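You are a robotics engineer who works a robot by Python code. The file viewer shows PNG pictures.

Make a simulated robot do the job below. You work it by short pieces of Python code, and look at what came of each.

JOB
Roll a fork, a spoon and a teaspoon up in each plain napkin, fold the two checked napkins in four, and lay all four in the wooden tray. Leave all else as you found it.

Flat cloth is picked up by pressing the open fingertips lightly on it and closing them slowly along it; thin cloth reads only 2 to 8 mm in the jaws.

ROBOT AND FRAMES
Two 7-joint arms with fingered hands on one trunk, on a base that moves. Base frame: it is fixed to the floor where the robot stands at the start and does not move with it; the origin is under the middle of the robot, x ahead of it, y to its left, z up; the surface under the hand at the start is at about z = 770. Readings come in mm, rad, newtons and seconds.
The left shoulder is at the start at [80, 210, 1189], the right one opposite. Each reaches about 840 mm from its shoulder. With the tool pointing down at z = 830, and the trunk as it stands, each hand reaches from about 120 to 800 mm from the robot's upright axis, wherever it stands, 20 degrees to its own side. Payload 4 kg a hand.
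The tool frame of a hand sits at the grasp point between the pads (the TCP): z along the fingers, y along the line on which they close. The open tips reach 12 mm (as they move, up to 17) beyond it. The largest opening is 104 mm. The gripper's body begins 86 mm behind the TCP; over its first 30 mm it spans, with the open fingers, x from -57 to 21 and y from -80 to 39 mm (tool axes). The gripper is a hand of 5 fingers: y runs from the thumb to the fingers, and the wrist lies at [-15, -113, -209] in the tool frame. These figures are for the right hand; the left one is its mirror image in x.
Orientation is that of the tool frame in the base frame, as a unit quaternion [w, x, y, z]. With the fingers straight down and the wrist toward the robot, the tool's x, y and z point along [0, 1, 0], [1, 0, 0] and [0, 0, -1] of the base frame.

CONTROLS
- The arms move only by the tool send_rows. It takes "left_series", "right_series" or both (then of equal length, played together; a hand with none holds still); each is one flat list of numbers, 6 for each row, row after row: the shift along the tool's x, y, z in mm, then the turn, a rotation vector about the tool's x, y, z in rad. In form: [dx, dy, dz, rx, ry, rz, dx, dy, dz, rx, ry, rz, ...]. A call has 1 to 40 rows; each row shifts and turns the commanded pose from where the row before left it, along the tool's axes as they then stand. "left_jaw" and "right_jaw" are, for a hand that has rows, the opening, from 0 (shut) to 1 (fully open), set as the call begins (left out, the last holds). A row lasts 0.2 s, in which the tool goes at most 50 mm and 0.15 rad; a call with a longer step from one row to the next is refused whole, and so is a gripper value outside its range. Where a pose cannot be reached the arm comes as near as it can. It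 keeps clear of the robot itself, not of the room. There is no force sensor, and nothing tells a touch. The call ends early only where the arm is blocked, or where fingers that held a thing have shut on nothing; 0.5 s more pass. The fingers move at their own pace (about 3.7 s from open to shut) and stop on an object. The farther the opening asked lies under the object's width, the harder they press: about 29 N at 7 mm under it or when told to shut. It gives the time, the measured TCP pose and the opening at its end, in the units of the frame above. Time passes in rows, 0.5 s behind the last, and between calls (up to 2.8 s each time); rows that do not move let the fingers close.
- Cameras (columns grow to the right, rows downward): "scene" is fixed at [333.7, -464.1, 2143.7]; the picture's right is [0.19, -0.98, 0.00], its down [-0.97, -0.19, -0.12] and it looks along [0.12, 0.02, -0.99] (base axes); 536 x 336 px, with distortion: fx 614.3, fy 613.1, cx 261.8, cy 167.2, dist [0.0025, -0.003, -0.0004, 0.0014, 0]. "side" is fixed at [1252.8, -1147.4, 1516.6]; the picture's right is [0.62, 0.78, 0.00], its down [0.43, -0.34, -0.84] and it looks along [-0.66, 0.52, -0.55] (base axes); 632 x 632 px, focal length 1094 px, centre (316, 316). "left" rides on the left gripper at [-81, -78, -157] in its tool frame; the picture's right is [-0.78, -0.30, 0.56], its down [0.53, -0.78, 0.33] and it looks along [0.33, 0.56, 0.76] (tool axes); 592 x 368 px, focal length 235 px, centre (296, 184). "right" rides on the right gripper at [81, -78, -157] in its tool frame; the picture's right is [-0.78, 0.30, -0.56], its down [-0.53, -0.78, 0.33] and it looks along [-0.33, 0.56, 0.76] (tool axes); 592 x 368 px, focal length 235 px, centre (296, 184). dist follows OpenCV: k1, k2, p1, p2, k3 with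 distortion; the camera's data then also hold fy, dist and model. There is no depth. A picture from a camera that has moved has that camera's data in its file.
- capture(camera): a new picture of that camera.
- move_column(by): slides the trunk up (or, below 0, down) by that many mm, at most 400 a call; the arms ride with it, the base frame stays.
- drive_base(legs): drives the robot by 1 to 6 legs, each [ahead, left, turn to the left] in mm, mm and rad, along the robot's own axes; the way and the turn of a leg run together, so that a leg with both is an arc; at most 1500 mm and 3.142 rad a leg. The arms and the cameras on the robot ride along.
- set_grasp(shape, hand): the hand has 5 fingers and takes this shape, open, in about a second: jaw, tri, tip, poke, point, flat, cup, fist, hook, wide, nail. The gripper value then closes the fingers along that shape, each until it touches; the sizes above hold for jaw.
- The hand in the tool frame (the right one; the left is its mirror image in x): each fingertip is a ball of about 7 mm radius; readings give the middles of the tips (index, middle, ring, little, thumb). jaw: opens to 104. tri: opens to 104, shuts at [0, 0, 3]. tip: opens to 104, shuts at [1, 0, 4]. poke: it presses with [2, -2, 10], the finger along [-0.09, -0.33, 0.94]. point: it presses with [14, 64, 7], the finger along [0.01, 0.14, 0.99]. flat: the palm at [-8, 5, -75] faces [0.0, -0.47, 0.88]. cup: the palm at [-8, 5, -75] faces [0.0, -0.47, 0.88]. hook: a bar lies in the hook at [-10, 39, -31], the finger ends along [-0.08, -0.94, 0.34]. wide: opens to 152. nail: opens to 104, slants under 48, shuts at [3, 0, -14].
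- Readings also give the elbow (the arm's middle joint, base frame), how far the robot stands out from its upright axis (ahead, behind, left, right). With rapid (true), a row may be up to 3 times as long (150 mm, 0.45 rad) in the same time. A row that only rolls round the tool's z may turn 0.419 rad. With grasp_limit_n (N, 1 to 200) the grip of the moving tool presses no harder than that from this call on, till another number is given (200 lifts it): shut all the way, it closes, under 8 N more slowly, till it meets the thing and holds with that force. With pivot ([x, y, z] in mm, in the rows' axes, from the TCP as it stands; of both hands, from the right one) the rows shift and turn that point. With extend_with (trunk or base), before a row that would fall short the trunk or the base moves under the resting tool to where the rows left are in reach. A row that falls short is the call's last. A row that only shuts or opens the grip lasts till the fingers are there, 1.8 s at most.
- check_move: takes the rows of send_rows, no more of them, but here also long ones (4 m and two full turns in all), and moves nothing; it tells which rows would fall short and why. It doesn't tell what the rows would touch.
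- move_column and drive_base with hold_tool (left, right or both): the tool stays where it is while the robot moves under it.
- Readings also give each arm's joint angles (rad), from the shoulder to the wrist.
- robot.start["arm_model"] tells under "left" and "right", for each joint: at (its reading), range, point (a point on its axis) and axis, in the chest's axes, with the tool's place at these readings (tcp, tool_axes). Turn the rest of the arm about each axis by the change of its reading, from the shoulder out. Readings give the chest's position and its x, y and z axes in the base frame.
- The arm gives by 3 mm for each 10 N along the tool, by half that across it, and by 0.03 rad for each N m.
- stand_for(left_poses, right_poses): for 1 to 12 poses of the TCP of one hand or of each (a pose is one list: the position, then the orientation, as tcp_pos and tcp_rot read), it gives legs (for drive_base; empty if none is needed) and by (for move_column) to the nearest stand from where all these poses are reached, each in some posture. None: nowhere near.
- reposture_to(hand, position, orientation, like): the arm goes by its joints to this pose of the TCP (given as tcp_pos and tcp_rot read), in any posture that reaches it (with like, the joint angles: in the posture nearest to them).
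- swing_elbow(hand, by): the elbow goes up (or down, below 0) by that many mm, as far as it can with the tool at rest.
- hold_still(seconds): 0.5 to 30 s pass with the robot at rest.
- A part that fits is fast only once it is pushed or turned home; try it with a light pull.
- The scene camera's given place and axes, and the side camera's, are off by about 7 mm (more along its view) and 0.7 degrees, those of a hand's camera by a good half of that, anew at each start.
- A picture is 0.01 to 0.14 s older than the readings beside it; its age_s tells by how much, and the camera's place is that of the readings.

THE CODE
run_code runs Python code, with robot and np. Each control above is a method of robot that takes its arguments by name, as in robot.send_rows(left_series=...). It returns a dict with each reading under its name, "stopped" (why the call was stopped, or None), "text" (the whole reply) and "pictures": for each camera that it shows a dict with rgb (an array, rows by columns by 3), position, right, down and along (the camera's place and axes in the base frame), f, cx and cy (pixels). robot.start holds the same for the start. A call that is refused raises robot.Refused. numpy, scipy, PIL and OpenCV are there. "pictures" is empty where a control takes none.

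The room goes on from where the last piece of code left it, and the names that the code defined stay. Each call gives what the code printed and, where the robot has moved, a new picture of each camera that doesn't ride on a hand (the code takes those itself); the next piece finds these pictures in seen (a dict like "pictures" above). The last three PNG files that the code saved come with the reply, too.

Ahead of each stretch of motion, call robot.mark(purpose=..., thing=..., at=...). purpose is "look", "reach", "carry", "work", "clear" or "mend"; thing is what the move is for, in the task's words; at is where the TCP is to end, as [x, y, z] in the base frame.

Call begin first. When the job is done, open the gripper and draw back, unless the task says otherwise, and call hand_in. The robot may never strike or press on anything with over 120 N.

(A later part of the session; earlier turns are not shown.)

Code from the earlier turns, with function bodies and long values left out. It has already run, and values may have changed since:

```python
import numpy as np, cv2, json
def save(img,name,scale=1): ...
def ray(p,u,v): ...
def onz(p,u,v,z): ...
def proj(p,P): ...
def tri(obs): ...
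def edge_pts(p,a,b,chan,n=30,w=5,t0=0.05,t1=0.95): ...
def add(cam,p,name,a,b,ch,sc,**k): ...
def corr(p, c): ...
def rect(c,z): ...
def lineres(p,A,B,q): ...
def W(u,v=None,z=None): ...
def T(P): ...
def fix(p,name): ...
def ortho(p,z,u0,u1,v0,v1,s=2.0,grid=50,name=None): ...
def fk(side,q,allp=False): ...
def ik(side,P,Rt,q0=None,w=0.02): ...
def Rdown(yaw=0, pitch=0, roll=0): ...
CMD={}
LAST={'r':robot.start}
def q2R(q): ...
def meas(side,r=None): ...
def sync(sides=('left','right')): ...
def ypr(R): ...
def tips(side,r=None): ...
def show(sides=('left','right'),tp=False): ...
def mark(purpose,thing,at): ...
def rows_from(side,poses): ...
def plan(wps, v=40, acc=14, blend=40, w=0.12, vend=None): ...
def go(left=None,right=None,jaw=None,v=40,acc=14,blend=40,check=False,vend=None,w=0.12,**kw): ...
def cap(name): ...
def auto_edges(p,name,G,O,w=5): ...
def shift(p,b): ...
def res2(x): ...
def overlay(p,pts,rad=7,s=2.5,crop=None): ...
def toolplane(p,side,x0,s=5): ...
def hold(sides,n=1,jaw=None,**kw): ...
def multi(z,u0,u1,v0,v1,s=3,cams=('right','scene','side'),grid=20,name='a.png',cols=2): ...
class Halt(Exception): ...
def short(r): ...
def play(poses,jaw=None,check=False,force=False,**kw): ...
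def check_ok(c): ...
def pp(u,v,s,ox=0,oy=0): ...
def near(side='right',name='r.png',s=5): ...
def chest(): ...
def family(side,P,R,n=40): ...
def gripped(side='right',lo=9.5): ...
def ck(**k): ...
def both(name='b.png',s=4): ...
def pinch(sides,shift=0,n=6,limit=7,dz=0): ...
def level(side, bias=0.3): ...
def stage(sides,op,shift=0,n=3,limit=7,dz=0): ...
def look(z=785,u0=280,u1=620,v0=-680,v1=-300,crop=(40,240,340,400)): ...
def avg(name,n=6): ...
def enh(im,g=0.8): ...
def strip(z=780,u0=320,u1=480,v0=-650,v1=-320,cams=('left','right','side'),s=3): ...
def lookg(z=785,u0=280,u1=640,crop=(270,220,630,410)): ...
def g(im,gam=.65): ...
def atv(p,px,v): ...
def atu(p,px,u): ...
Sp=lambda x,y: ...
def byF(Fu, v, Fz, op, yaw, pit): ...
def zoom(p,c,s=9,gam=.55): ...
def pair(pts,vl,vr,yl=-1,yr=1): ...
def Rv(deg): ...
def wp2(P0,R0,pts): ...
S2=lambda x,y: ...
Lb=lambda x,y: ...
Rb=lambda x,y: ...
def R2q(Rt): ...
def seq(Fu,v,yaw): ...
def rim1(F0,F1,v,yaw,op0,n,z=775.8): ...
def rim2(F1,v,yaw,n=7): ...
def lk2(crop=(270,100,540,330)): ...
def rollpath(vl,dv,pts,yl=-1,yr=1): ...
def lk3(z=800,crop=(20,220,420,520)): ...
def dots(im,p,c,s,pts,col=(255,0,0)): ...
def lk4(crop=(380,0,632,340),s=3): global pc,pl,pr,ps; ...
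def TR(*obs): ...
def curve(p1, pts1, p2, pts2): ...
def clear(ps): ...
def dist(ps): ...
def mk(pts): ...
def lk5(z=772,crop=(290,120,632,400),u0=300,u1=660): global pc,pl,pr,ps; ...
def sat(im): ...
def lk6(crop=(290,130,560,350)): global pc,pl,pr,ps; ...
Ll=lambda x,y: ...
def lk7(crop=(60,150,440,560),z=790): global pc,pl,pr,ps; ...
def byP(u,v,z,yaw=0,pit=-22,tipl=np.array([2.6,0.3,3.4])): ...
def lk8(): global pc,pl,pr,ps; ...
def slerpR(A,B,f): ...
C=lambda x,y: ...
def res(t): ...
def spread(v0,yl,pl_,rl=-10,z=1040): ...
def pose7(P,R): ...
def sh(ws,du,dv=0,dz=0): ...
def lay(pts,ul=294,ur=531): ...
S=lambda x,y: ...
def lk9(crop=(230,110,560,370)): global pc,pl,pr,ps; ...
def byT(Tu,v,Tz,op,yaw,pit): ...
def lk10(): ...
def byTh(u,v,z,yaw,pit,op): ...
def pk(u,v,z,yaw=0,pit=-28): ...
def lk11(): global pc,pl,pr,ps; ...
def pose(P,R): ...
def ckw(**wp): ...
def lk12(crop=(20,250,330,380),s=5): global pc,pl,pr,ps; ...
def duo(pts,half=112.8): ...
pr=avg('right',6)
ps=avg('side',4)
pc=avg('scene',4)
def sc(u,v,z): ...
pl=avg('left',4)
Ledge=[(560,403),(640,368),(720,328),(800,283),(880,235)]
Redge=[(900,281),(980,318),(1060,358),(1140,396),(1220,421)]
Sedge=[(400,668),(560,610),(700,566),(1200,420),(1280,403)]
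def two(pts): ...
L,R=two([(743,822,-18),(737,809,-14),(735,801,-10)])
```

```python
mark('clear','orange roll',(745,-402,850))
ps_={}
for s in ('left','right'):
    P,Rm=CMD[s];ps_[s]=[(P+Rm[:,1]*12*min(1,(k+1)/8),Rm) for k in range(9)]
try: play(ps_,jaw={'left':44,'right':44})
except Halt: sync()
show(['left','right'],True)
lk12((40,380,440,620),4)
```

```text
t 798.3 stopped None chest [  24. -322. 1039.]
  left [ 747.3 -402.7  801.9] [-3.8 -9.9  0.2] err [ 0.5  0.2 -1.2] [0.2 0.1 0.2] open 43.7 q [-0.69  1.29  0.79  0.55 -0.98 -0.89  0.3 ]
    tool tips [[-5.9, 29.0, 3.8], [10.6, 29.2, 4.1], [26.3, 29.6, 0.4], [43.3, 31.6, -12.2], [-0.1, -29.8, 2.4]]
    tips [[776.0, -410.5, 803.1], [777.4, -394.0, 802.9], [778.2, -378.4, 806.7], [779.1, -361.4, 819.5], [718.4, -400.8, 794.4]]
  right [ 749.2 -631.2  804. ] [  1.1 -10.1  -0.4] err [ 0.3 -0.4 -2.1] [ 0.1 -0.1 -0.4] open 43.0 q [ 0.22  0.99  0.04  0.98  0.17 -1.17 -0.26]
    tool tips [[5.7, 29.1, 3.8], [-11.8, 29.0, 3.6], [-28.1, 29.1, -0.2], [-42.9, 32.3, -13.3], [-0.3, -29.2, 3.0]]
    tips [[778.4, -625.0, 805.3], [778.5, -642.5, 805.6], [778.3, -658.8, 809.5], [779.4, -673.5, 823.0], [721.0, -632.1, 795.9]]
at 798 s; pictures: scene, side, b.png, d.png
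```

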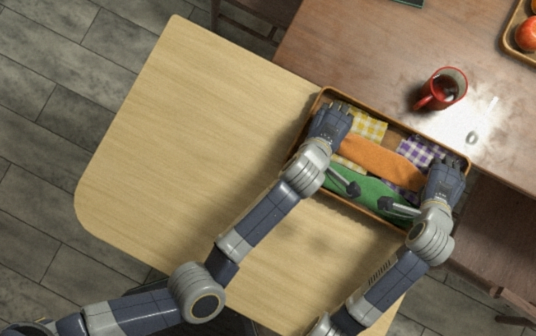

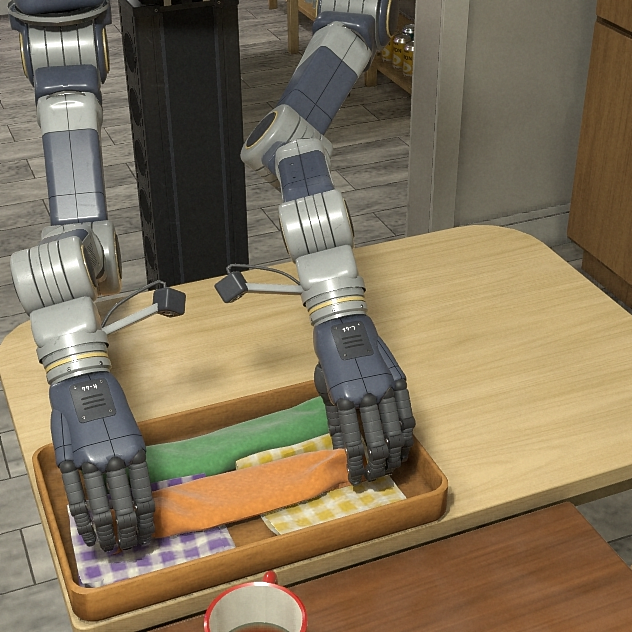

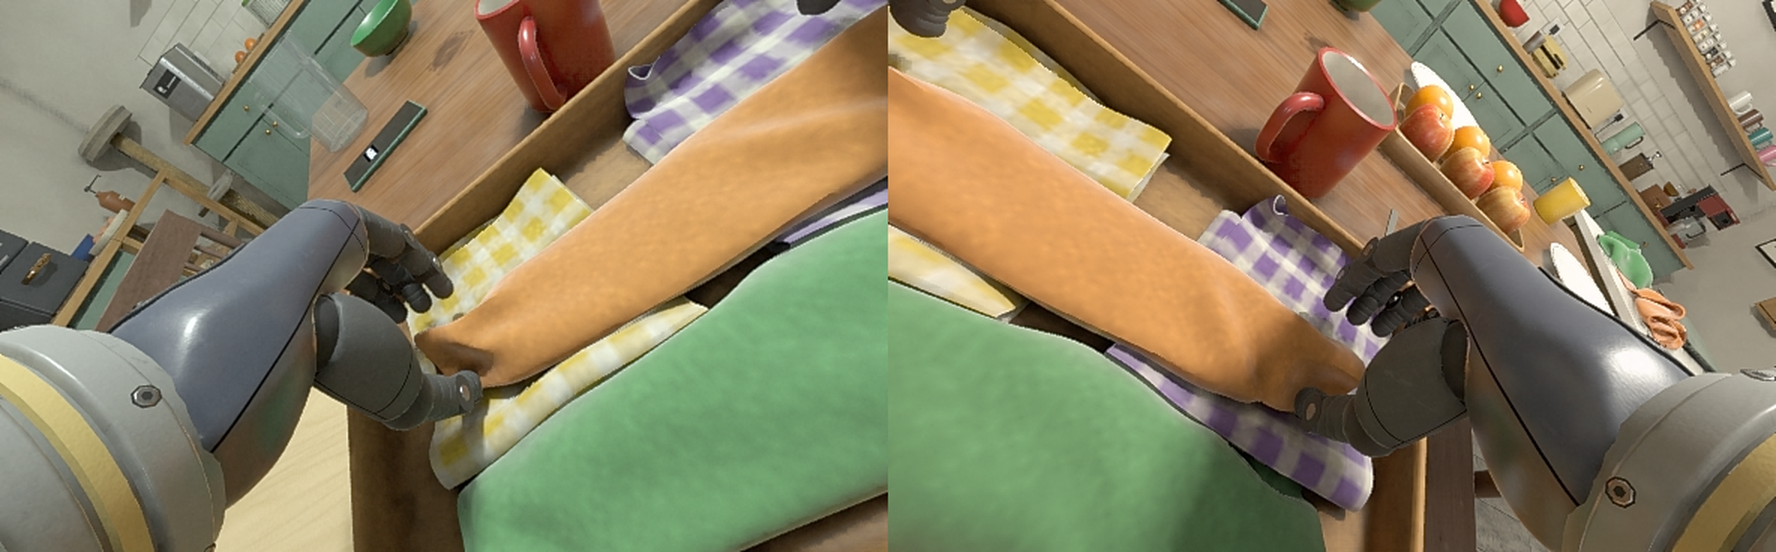

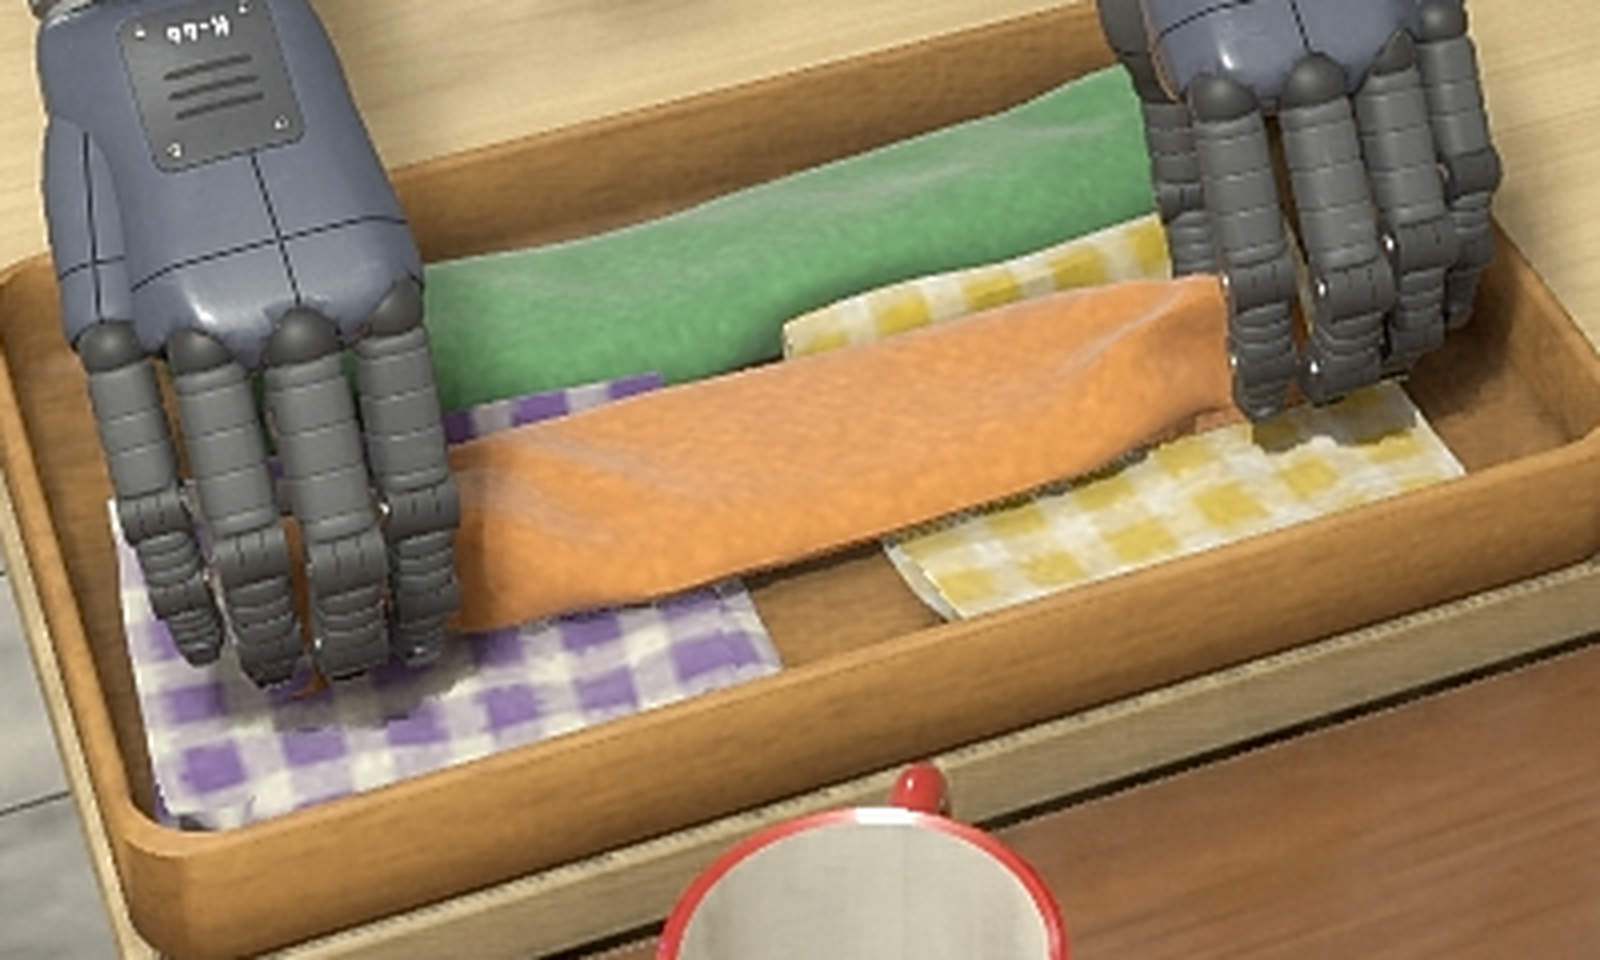

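```python
r=LAST['r'];print({k:np.round(T(np.array(v))) for k,v in r.items() if 'elbow' in k and np.size(v)==3})
mark('clear','orange roll',(640,-370,915))
L=[(np.array([745,-402,850.]),Rdown(-4,-10)),(np.array([715,-395,895.]),Rdown(-4,-13)),(np.array([640,-370,915.]),Rdown(-4,-18))]
R=[(np.array([747,-631,852.]),Rdown(1,-10)),(np.array([717,-633,895.]),Rdown(1,-13)),(np.array([640,-645,915.]),Rdown(1,-18))]
print(ck(left=L,right=R,v=22,acc=5,blend=25),clear(plan(dict(left=L,right=R),22,5,25)))
try: go(left=L,right=R,v=22,acc=5,blend=25)
except Halt: sync()
show(['left','right'],True)
r=LAST['r'];print({k:np.round(T(np.array(v))) for k,v in r.items() if 'elbow' in k and np.size(v)==3})
lk12((20,370,460,630),4)
ortho(pc,790,600,880,-720,-310,3,name='a.png',grid=20)
```

```text
{'left_elbow': array([ 310., -301.,  942.]), 'right_elbow': array([ 337., -580.,  858.])}
(12, ['every row is in reach']) [28. 28. 28. 30. 33. 37. 44. 54. 63. 69. 74. 76.]
t 801.7 stopped None chest [  23. -322. 1039.]
  left [ 641.  -370.4  913.5] [ -3.9 -17.9  -0.1] err [ 1.  -0.4 -1.5] [ 0.1  0.1 -0.1] open 43.7 q [-1.06  1.16  0.82  1.38 -0.88 -1.18 -0.04]
    tool tips [[-5.9, 29.0, 3.8], [10.6, 29.2, 4.1], [26.3, 29.6, 0.4], [43.3, 31.6, -12.2], [-0.1, -29.8, 2.4]]
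    tips [[669.3, -378.3, 918.8], [670.7, -361.8, 918.5], [671.1, -346.1, 922.1], [670.3, -329.0, 934.7], [613.5, -368.7, 902.1]]
  right [ 640.1 -645.   913. ] [  1.2 -17.9  -0.3] err [ 0.1 -0.  -2. ] [ 0.2  0.1 -0.3] open 43.0 q [ 0.29  0.87  0.09  1.61  0.25 -1.56 -0.27]
    tool tips [[5.7, 29.1, 3.8], [-11.8, 29.0, 3.6], [-28.1, 29.1, -0.2], [-42.9, 32.3, -13.3], [-0.3, -29.2, 3.0]]
    tips [[668.8, -638.7, 918.3], [669.0, -656.2, 918.6], [668.2, -672.5, 922.3], [667.5, -687.3, 935.8], [613.2, -645.9, 901.2]]
{'left_elbow': array([ 221., -351.,  908.]), 'right_elbow': array([ 311., -590.,  831.])}
at 802 s; pictures: scene, side, b.png, d.png, a.png
```

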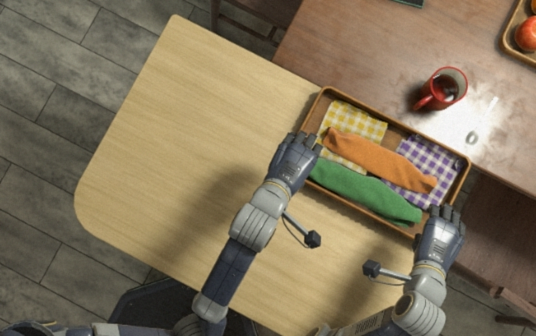

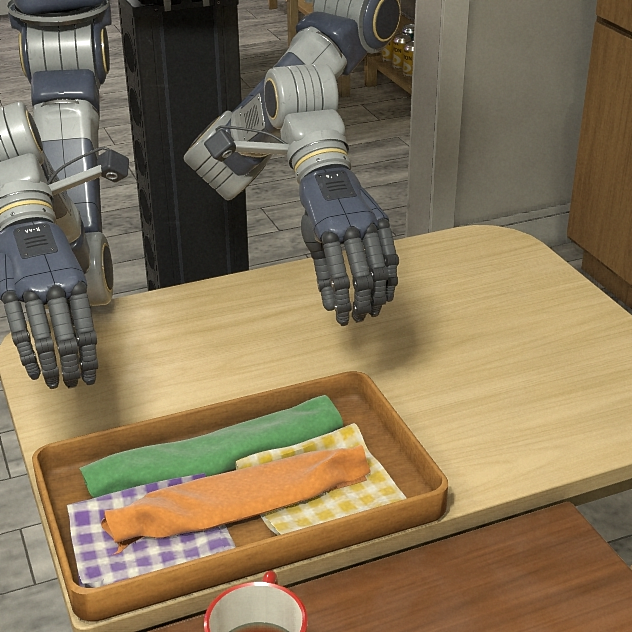

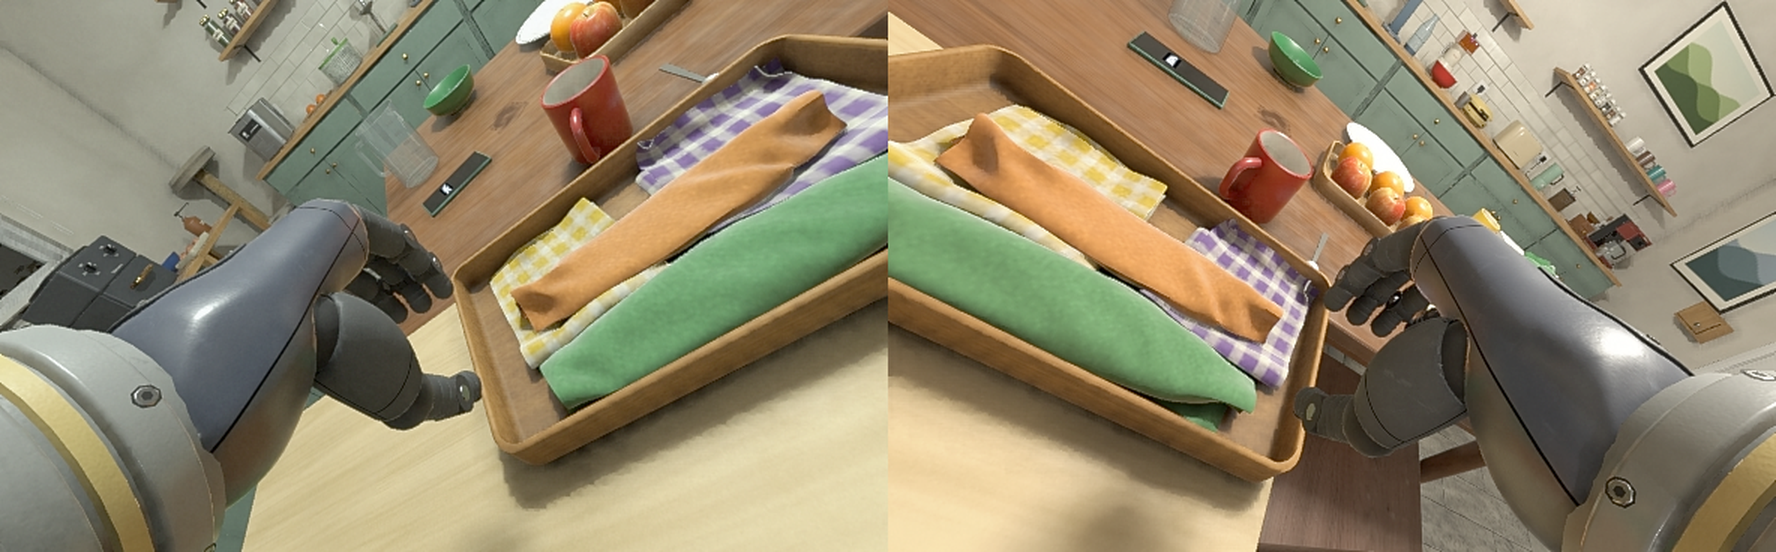

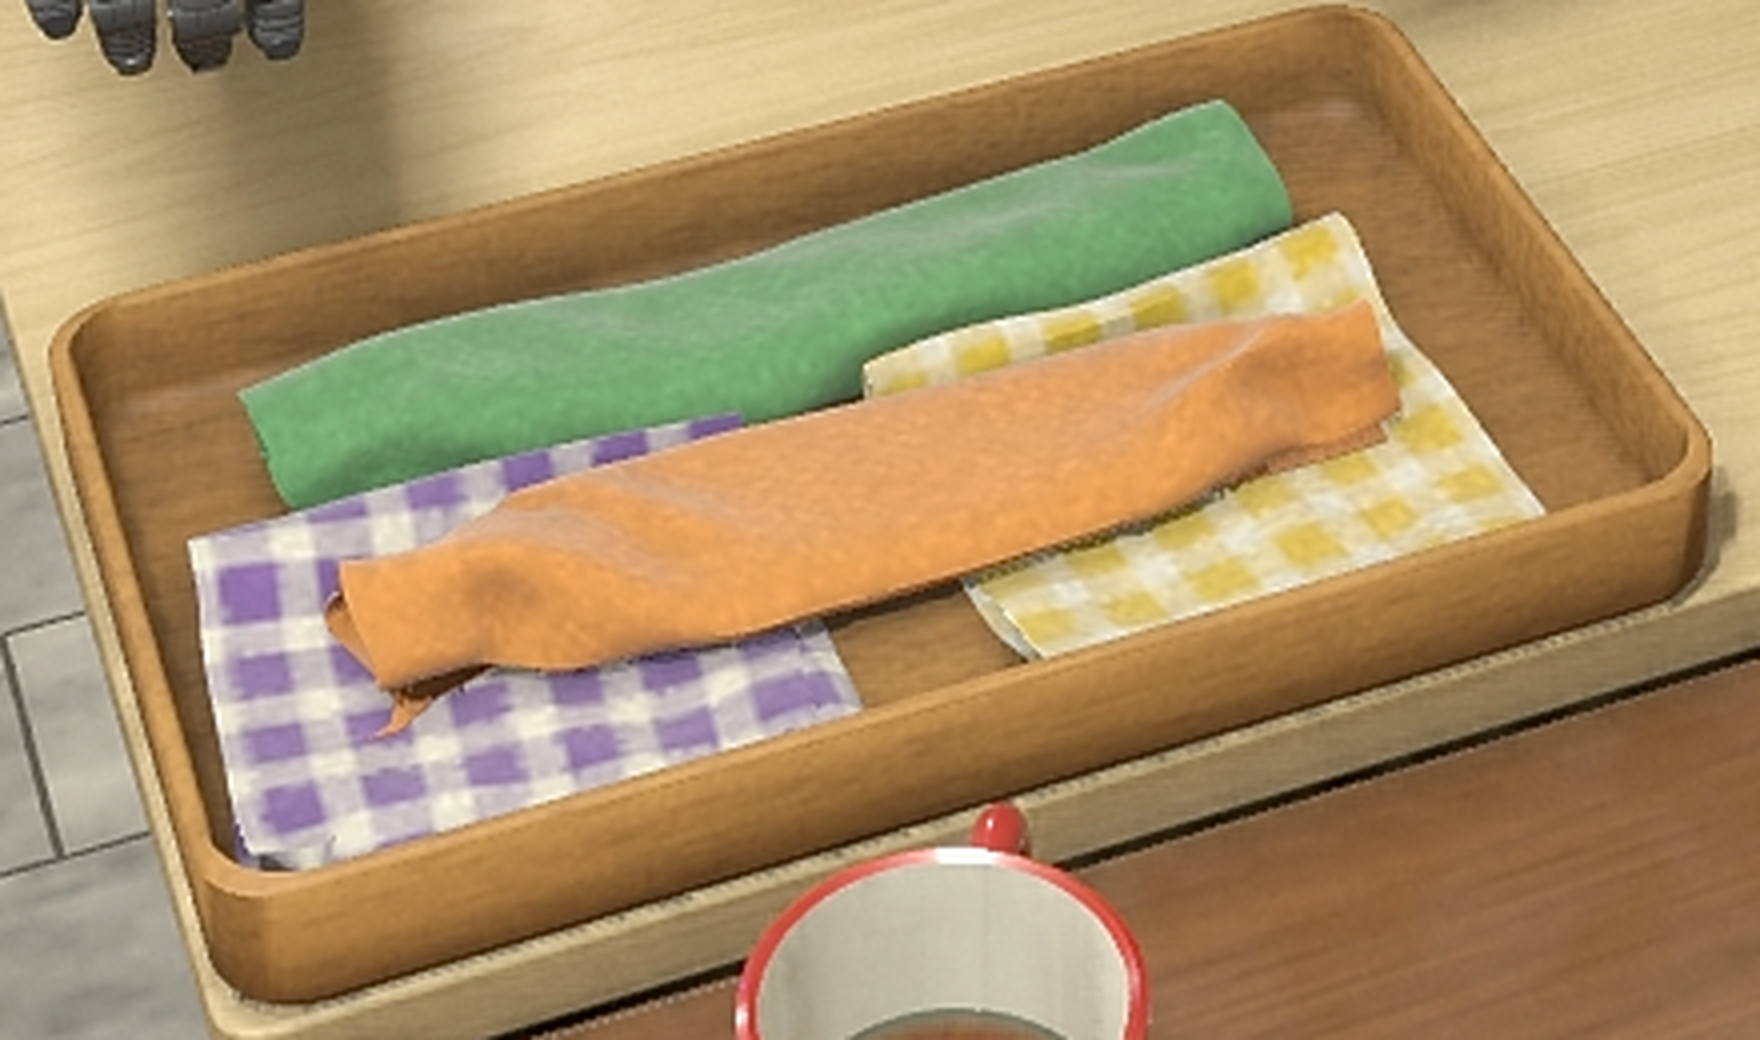

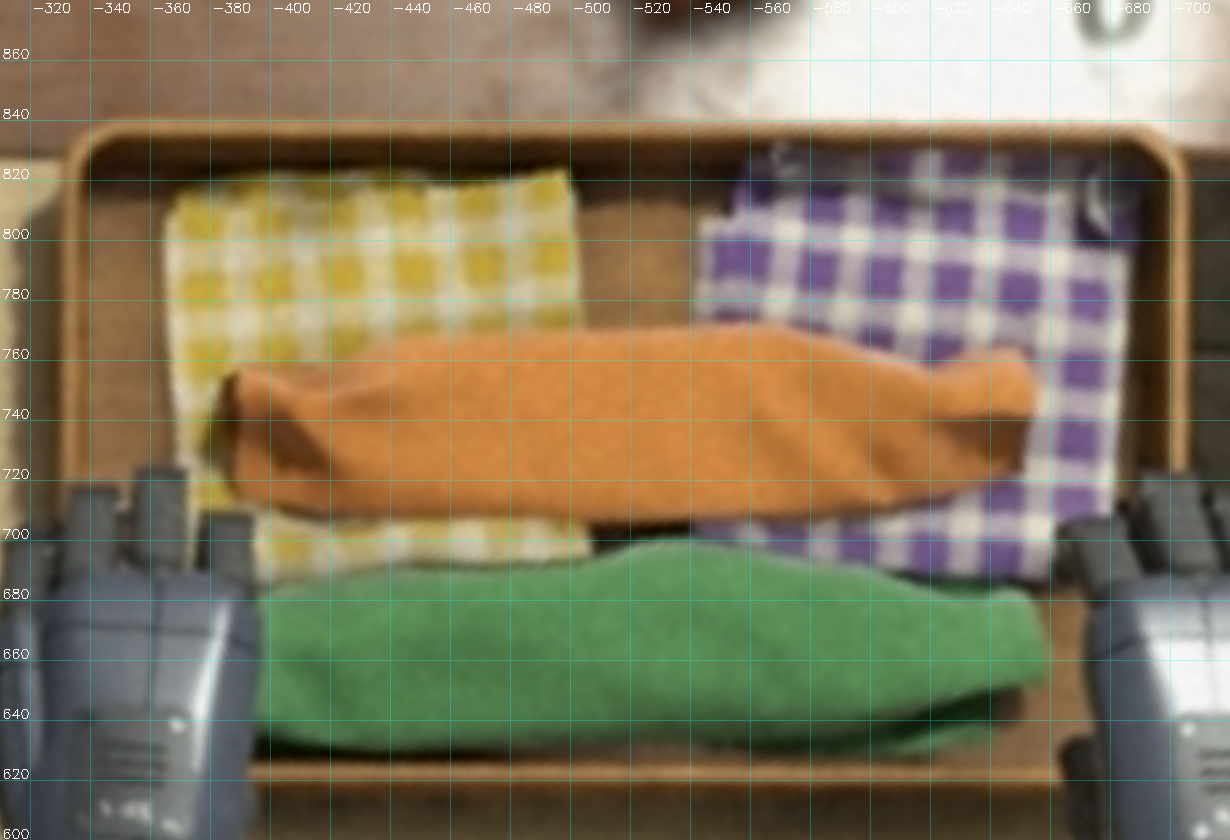

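```python
pl=avg('left',4);pr=avg('right',4)
save(zoom(pl,(290,10,592,320),5,0.85),'a.png',1)
save(zoom(pr,(0,20,302,330),5,0.85),'b.png',1)
```

```text
at 802 s; pictures: a.png, b.png
```

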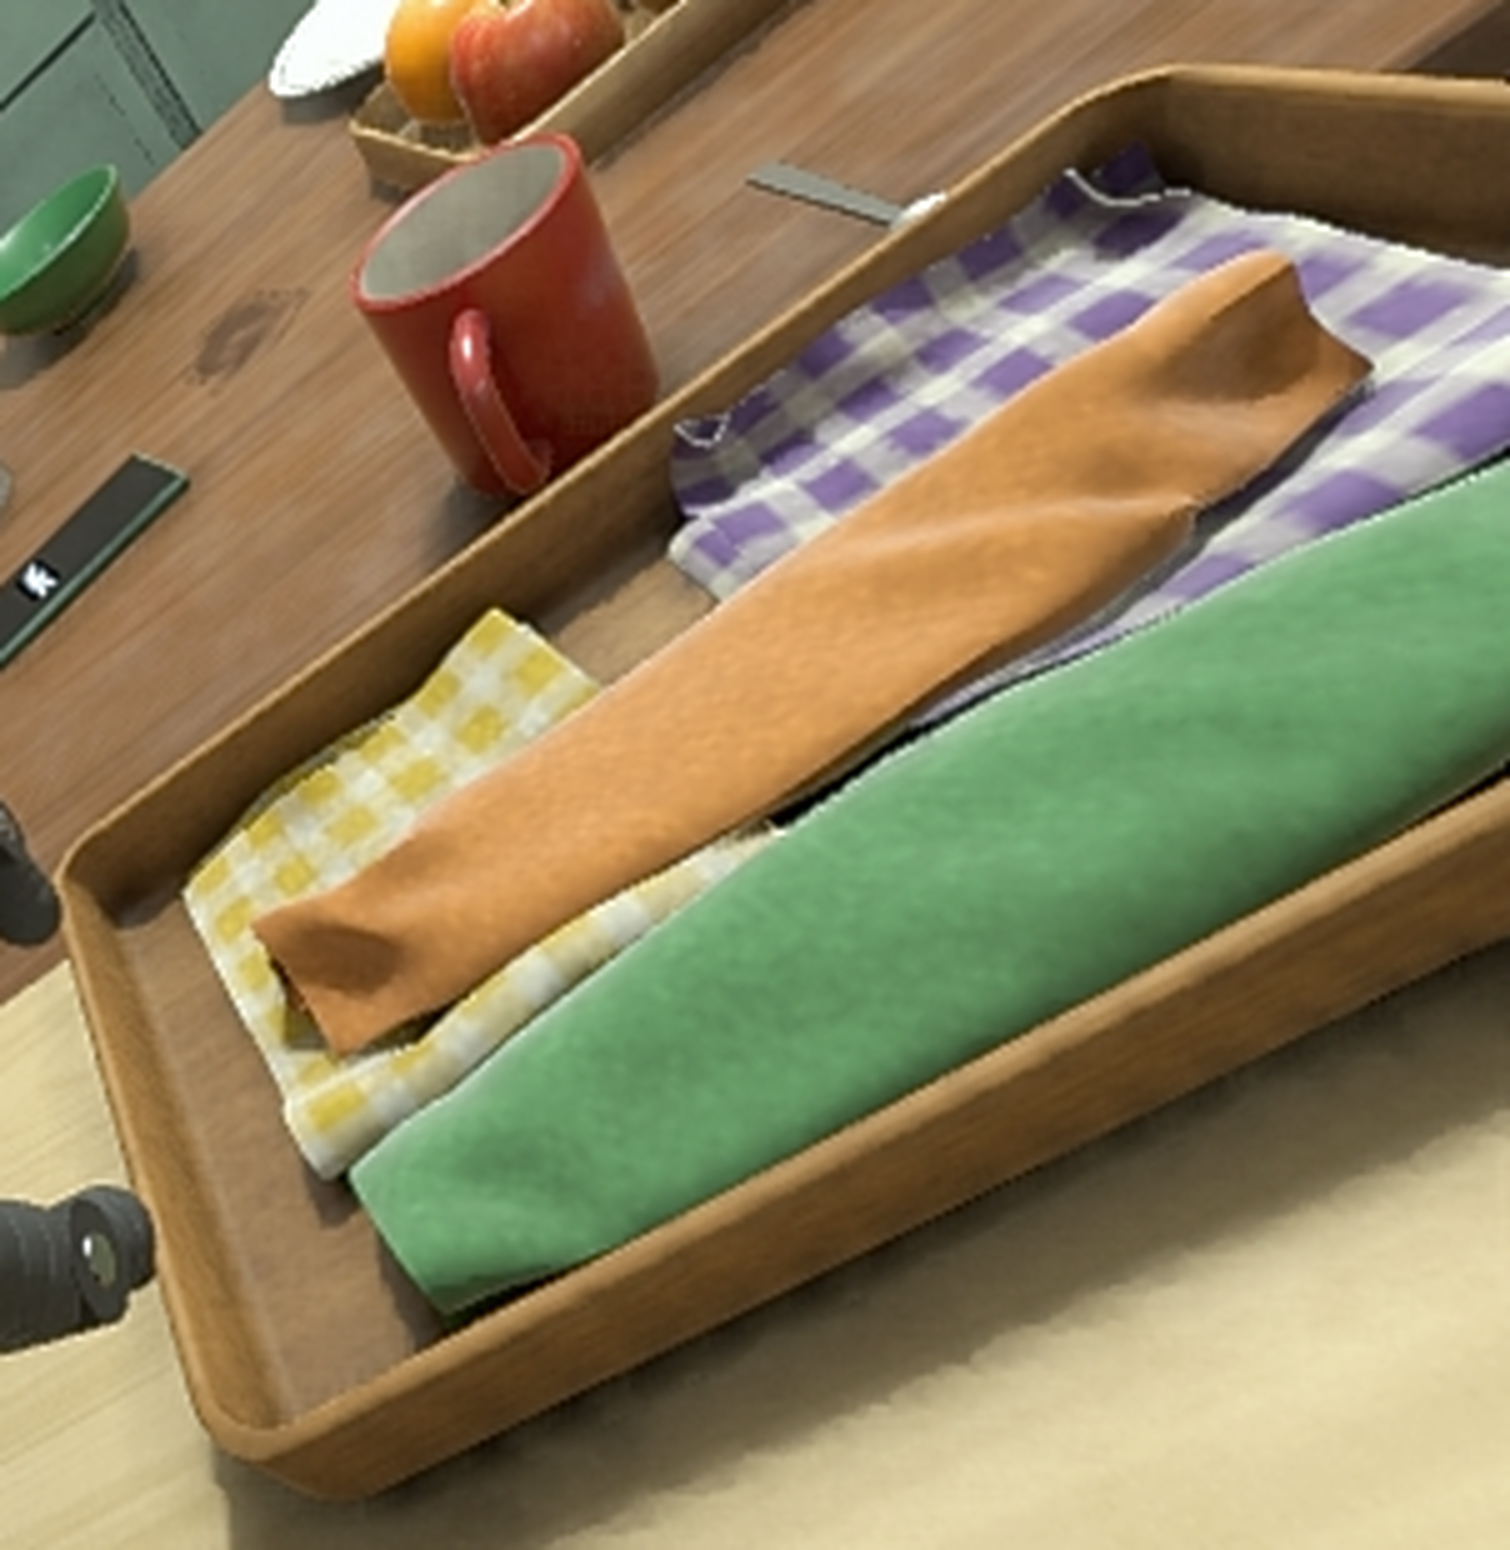

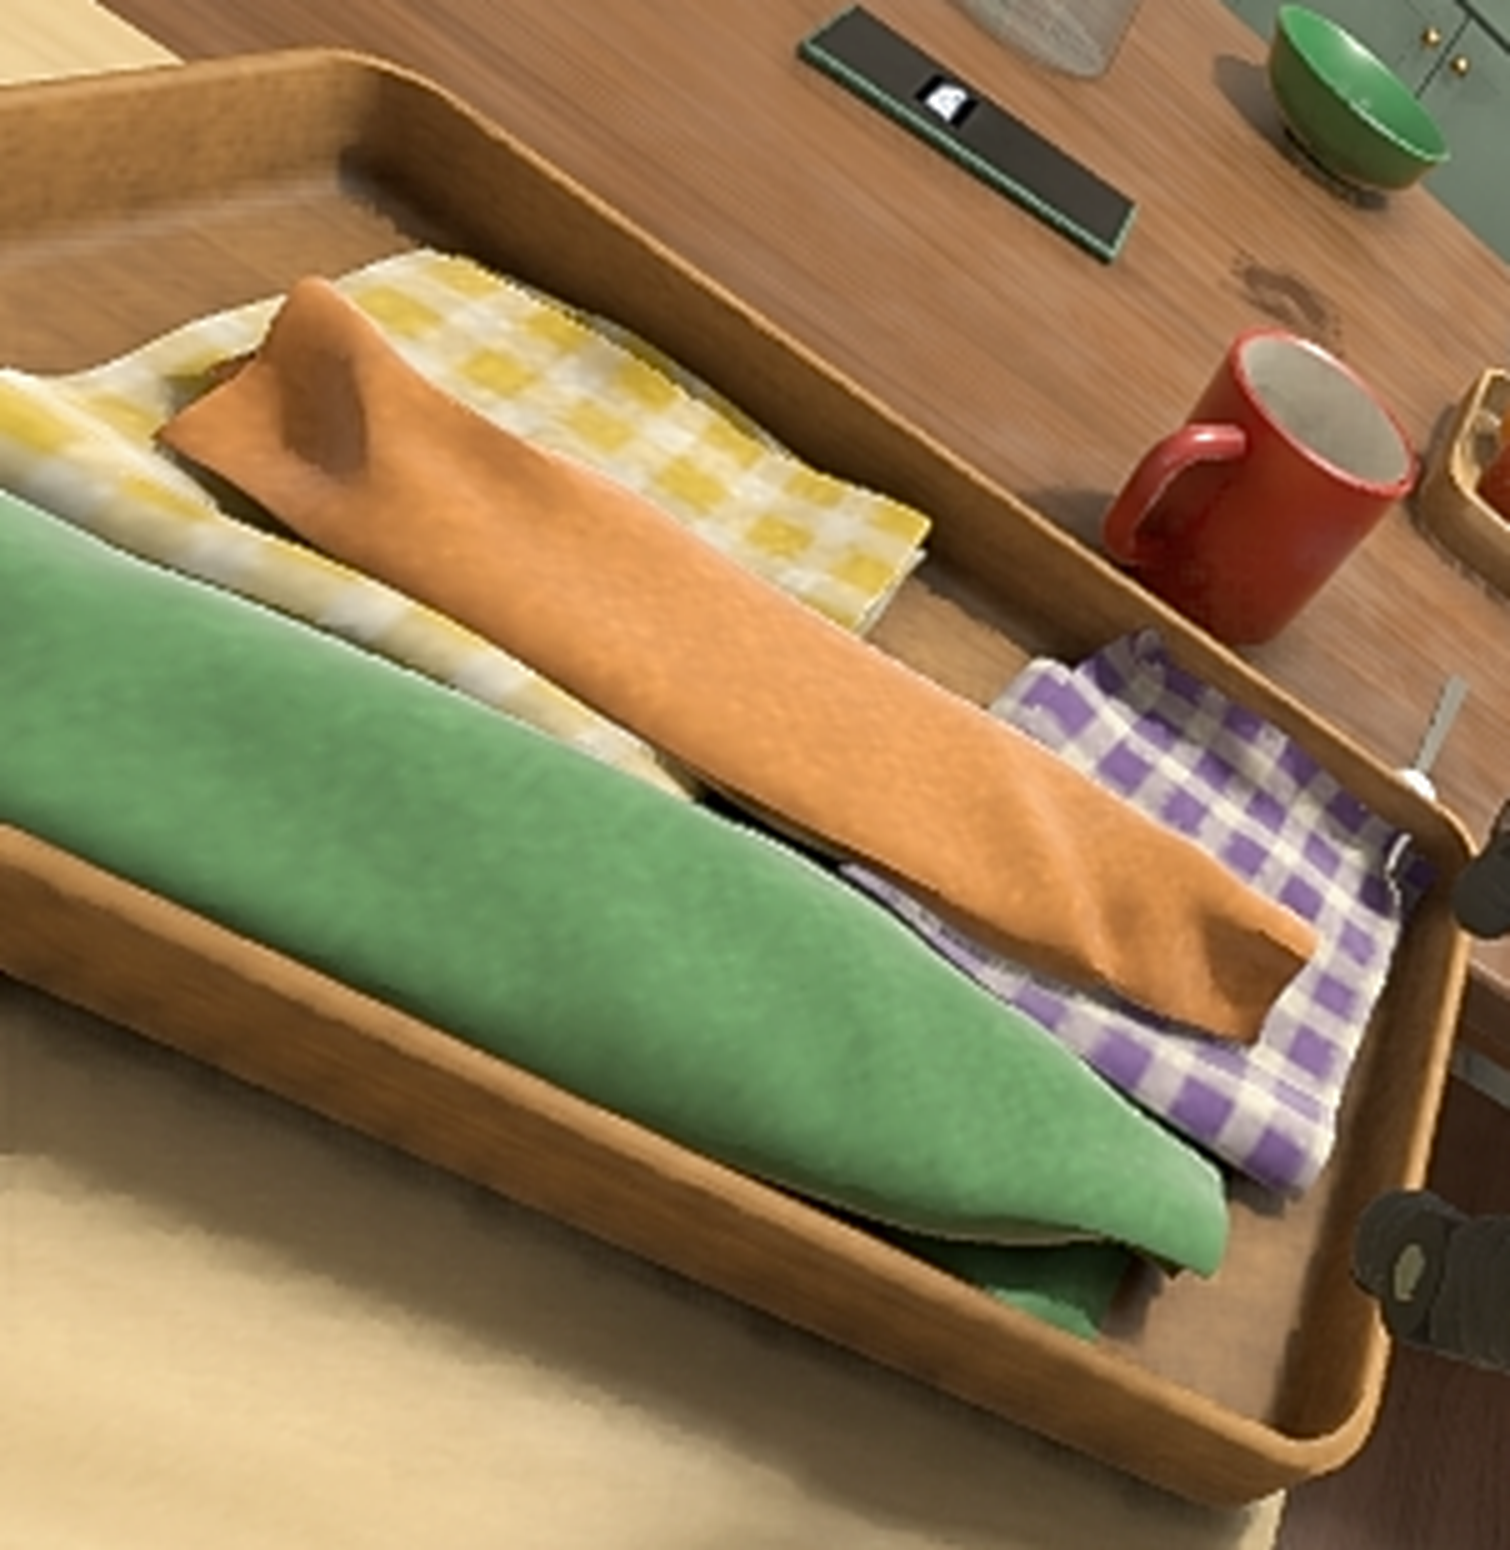

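```python
mark('clear','napkins in the tray',(570,-330,1040))
r=robot.move_column(by=150);LAST['r']=r;print(r['stopped']);sync()
show(['left','right'])
L=[(np.array([570,-330,1040.]),Rdown(-4,-24))];R=[(np.array([560,-650,1040.]),Rdown(1,-24))]
print(ck(left=L,right=R,v=9,acc=4),clear(plan(dict(left=L,right=R),9,4,25)))
try: go(left=L,right=R,v=9,acc=4,jaw={'left':104,'right':104})
except Halt: sync()
show(['left','right'])
r=LAST['r'];print({k:np.round(T(np.array(v))) for k,v in r.items() if 'elbow' in k and np.size(v)==3})
pc=avg('scene',4);ps=avg('side',3)
s0=robot.start['pictures']
print(list(s0.keys()))
save(np.hstack([s0['scene']['rgb'],pc['rgb']]).astype(np.uint8),'a.png',1.8)
save(np.hstack([s0['side']['rgb'],ps['rgb']]).astype(np.uint8),'b.png',1.5)
ortho(pc,790,600,880,-720,-310,3,name='d.png',grid=20)
```

```text
None
t 804.1 stopped None chest [  24. -322. 1188.]
  left [ 641.8 -370.1 1062.6] [ -3.9 -17.8  -0.1] err [0. 0. 0.] [0. 0. 0.] open 43.7 q [-1.06  1.16  0.82  1.38 -0.88 -1.18 -0.04]
  right [ 640.7 -645.6 1062.6] [  1.2 -17.9  -0.3] err [0. 0. 0.] [0. 0. 0.] open 43.0 q [ 0.29  0.87  0.09  1.61  0.25 -1.56 -0.27]
(11, ['every row is in reach']) [ 78.  82.  87.  92.  97. 101. 106. 111. 116. 120. 122.]
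t 806.8 stopped None chest [  23. -322. 1189.]
  left [ 570.1 -330.3 1040.5] [ -4.1 -24.   -0. ] err [ 0.1 -0.3  0.5] [-0.1  0.   0. ] open 95.8 q [-1.26  0.89  0.89  1.81 -0.76 -1.18 -0.11]
  right [ 559.5 -649.8 1040.8] [  1.  -23.8  -0. ] err [-0.5  0.2  0.8] [0.  0.2 0. ] open 97.2 q [ 0.34  0.59  0.16  1.96  0.37 -1.57 -0.34]
{'left_elbow': array([ 155., -328.,  990.]), 'right_elbow': array([ 245., -577.,  929.])}
['scene', 'right', 'left', 'side']
at 809 s; pictures: scene, side, a.png, b.png, d.png
```

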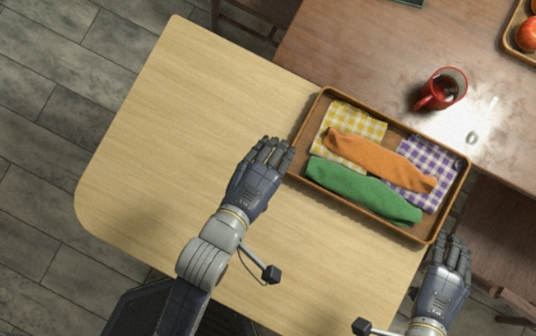

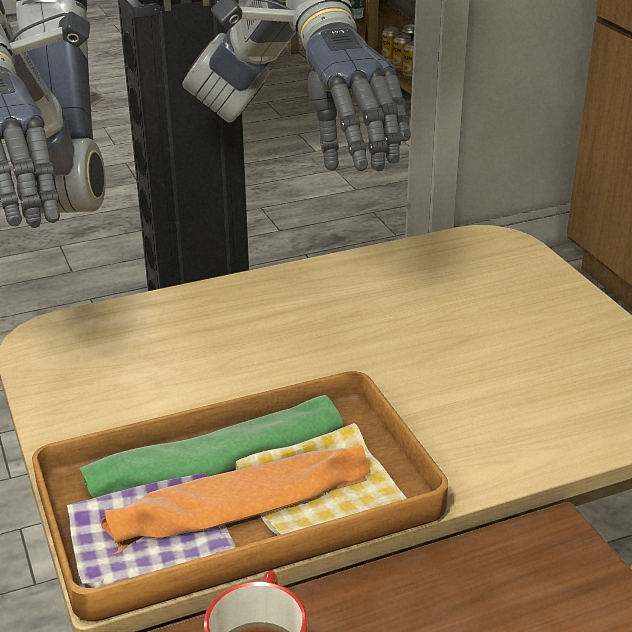

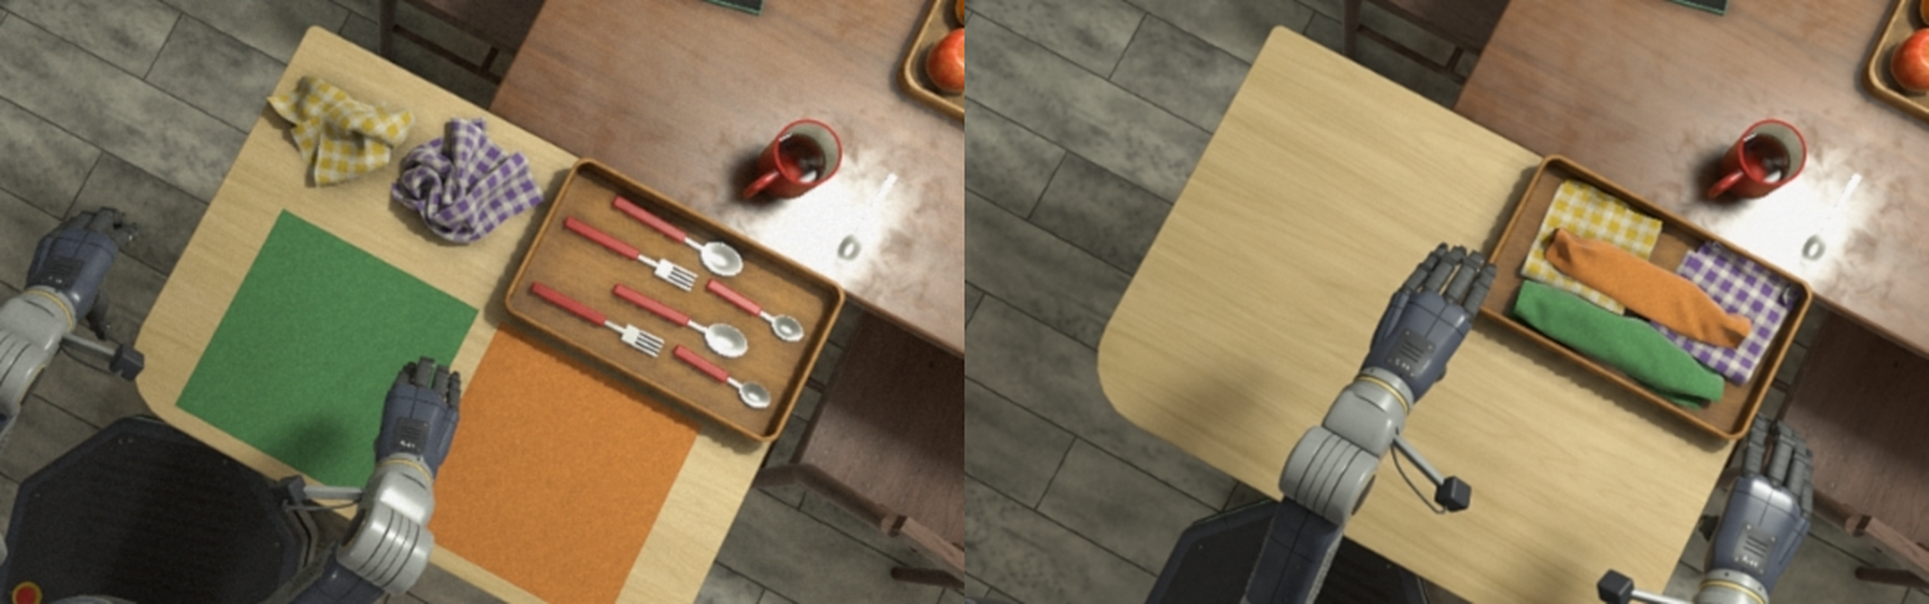

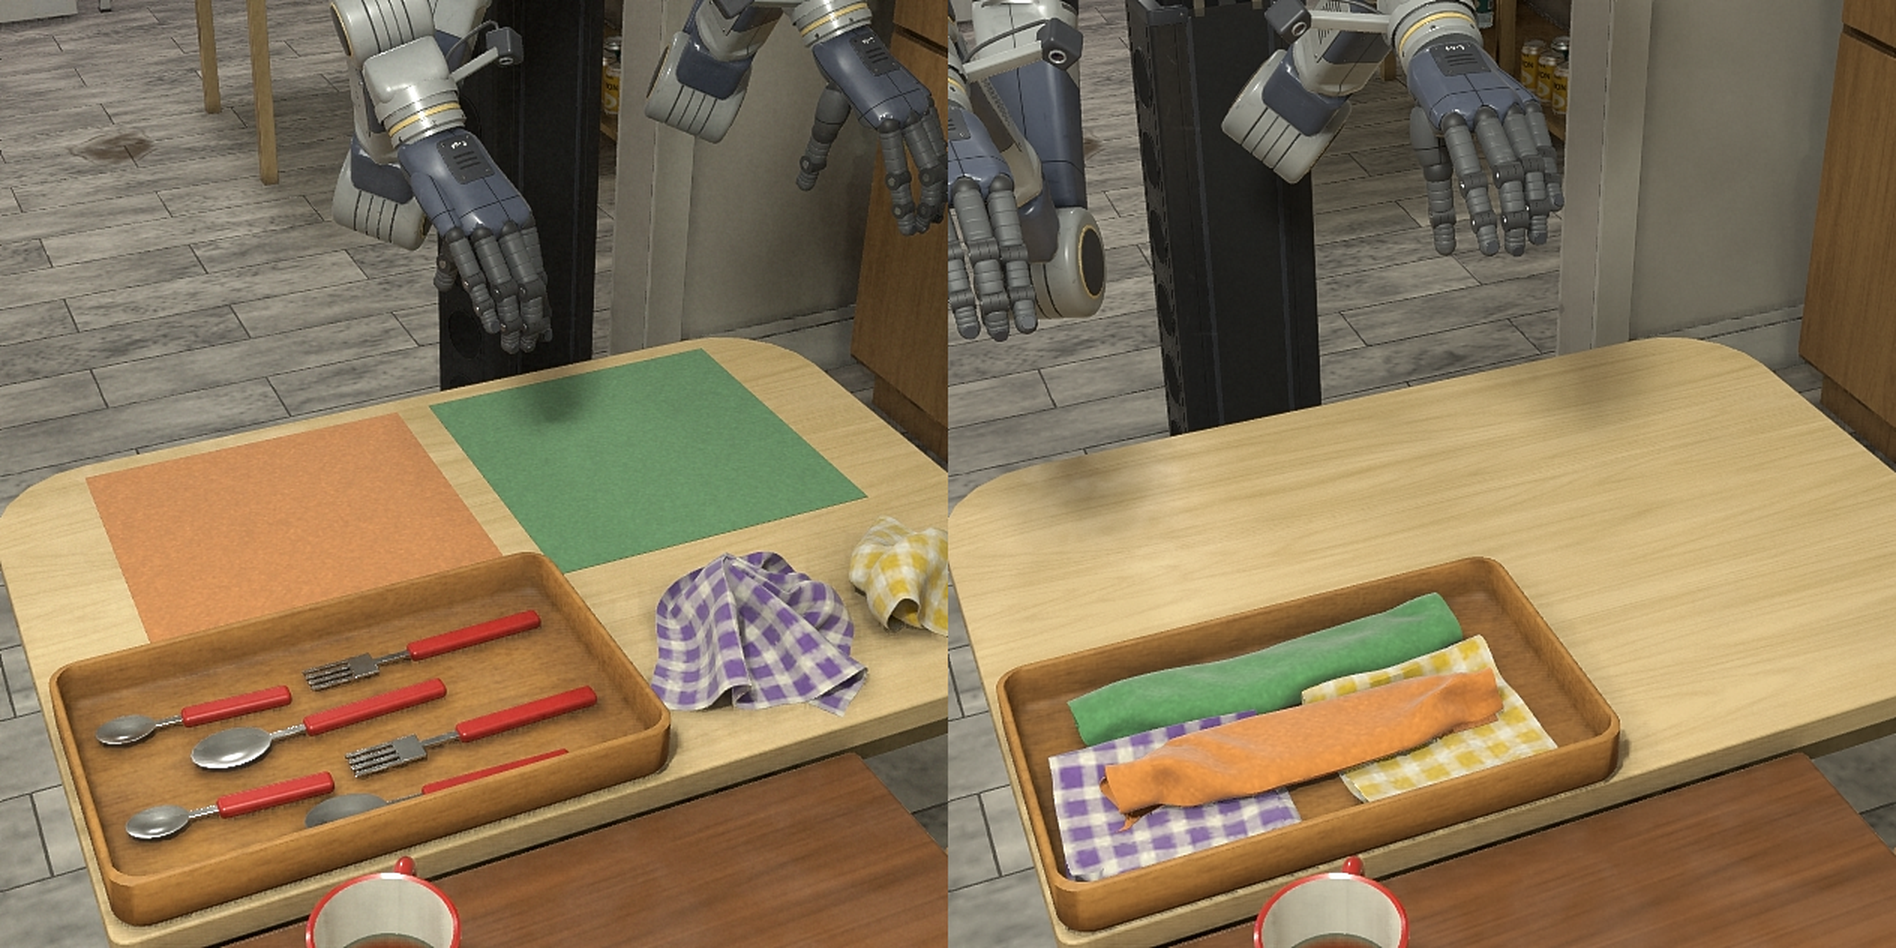

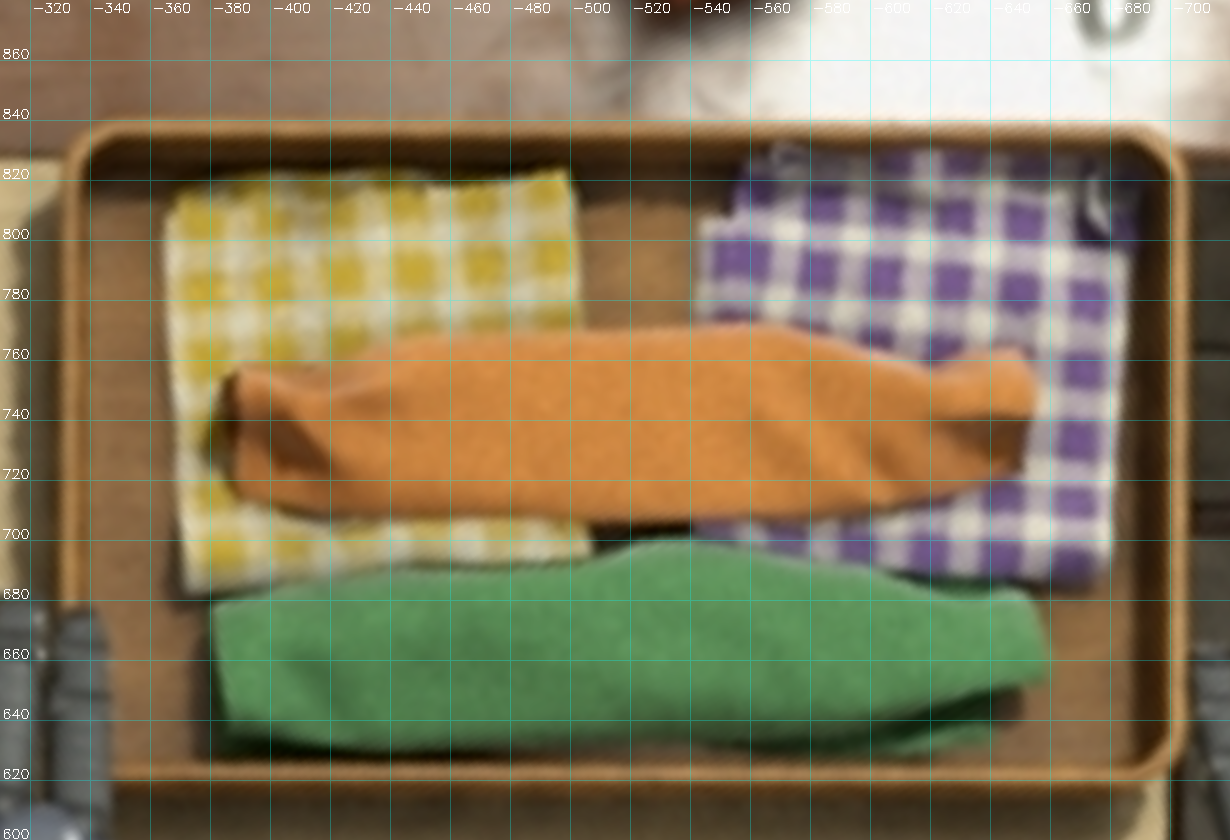

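Request:
hand_in()

```text
Handed in.
```

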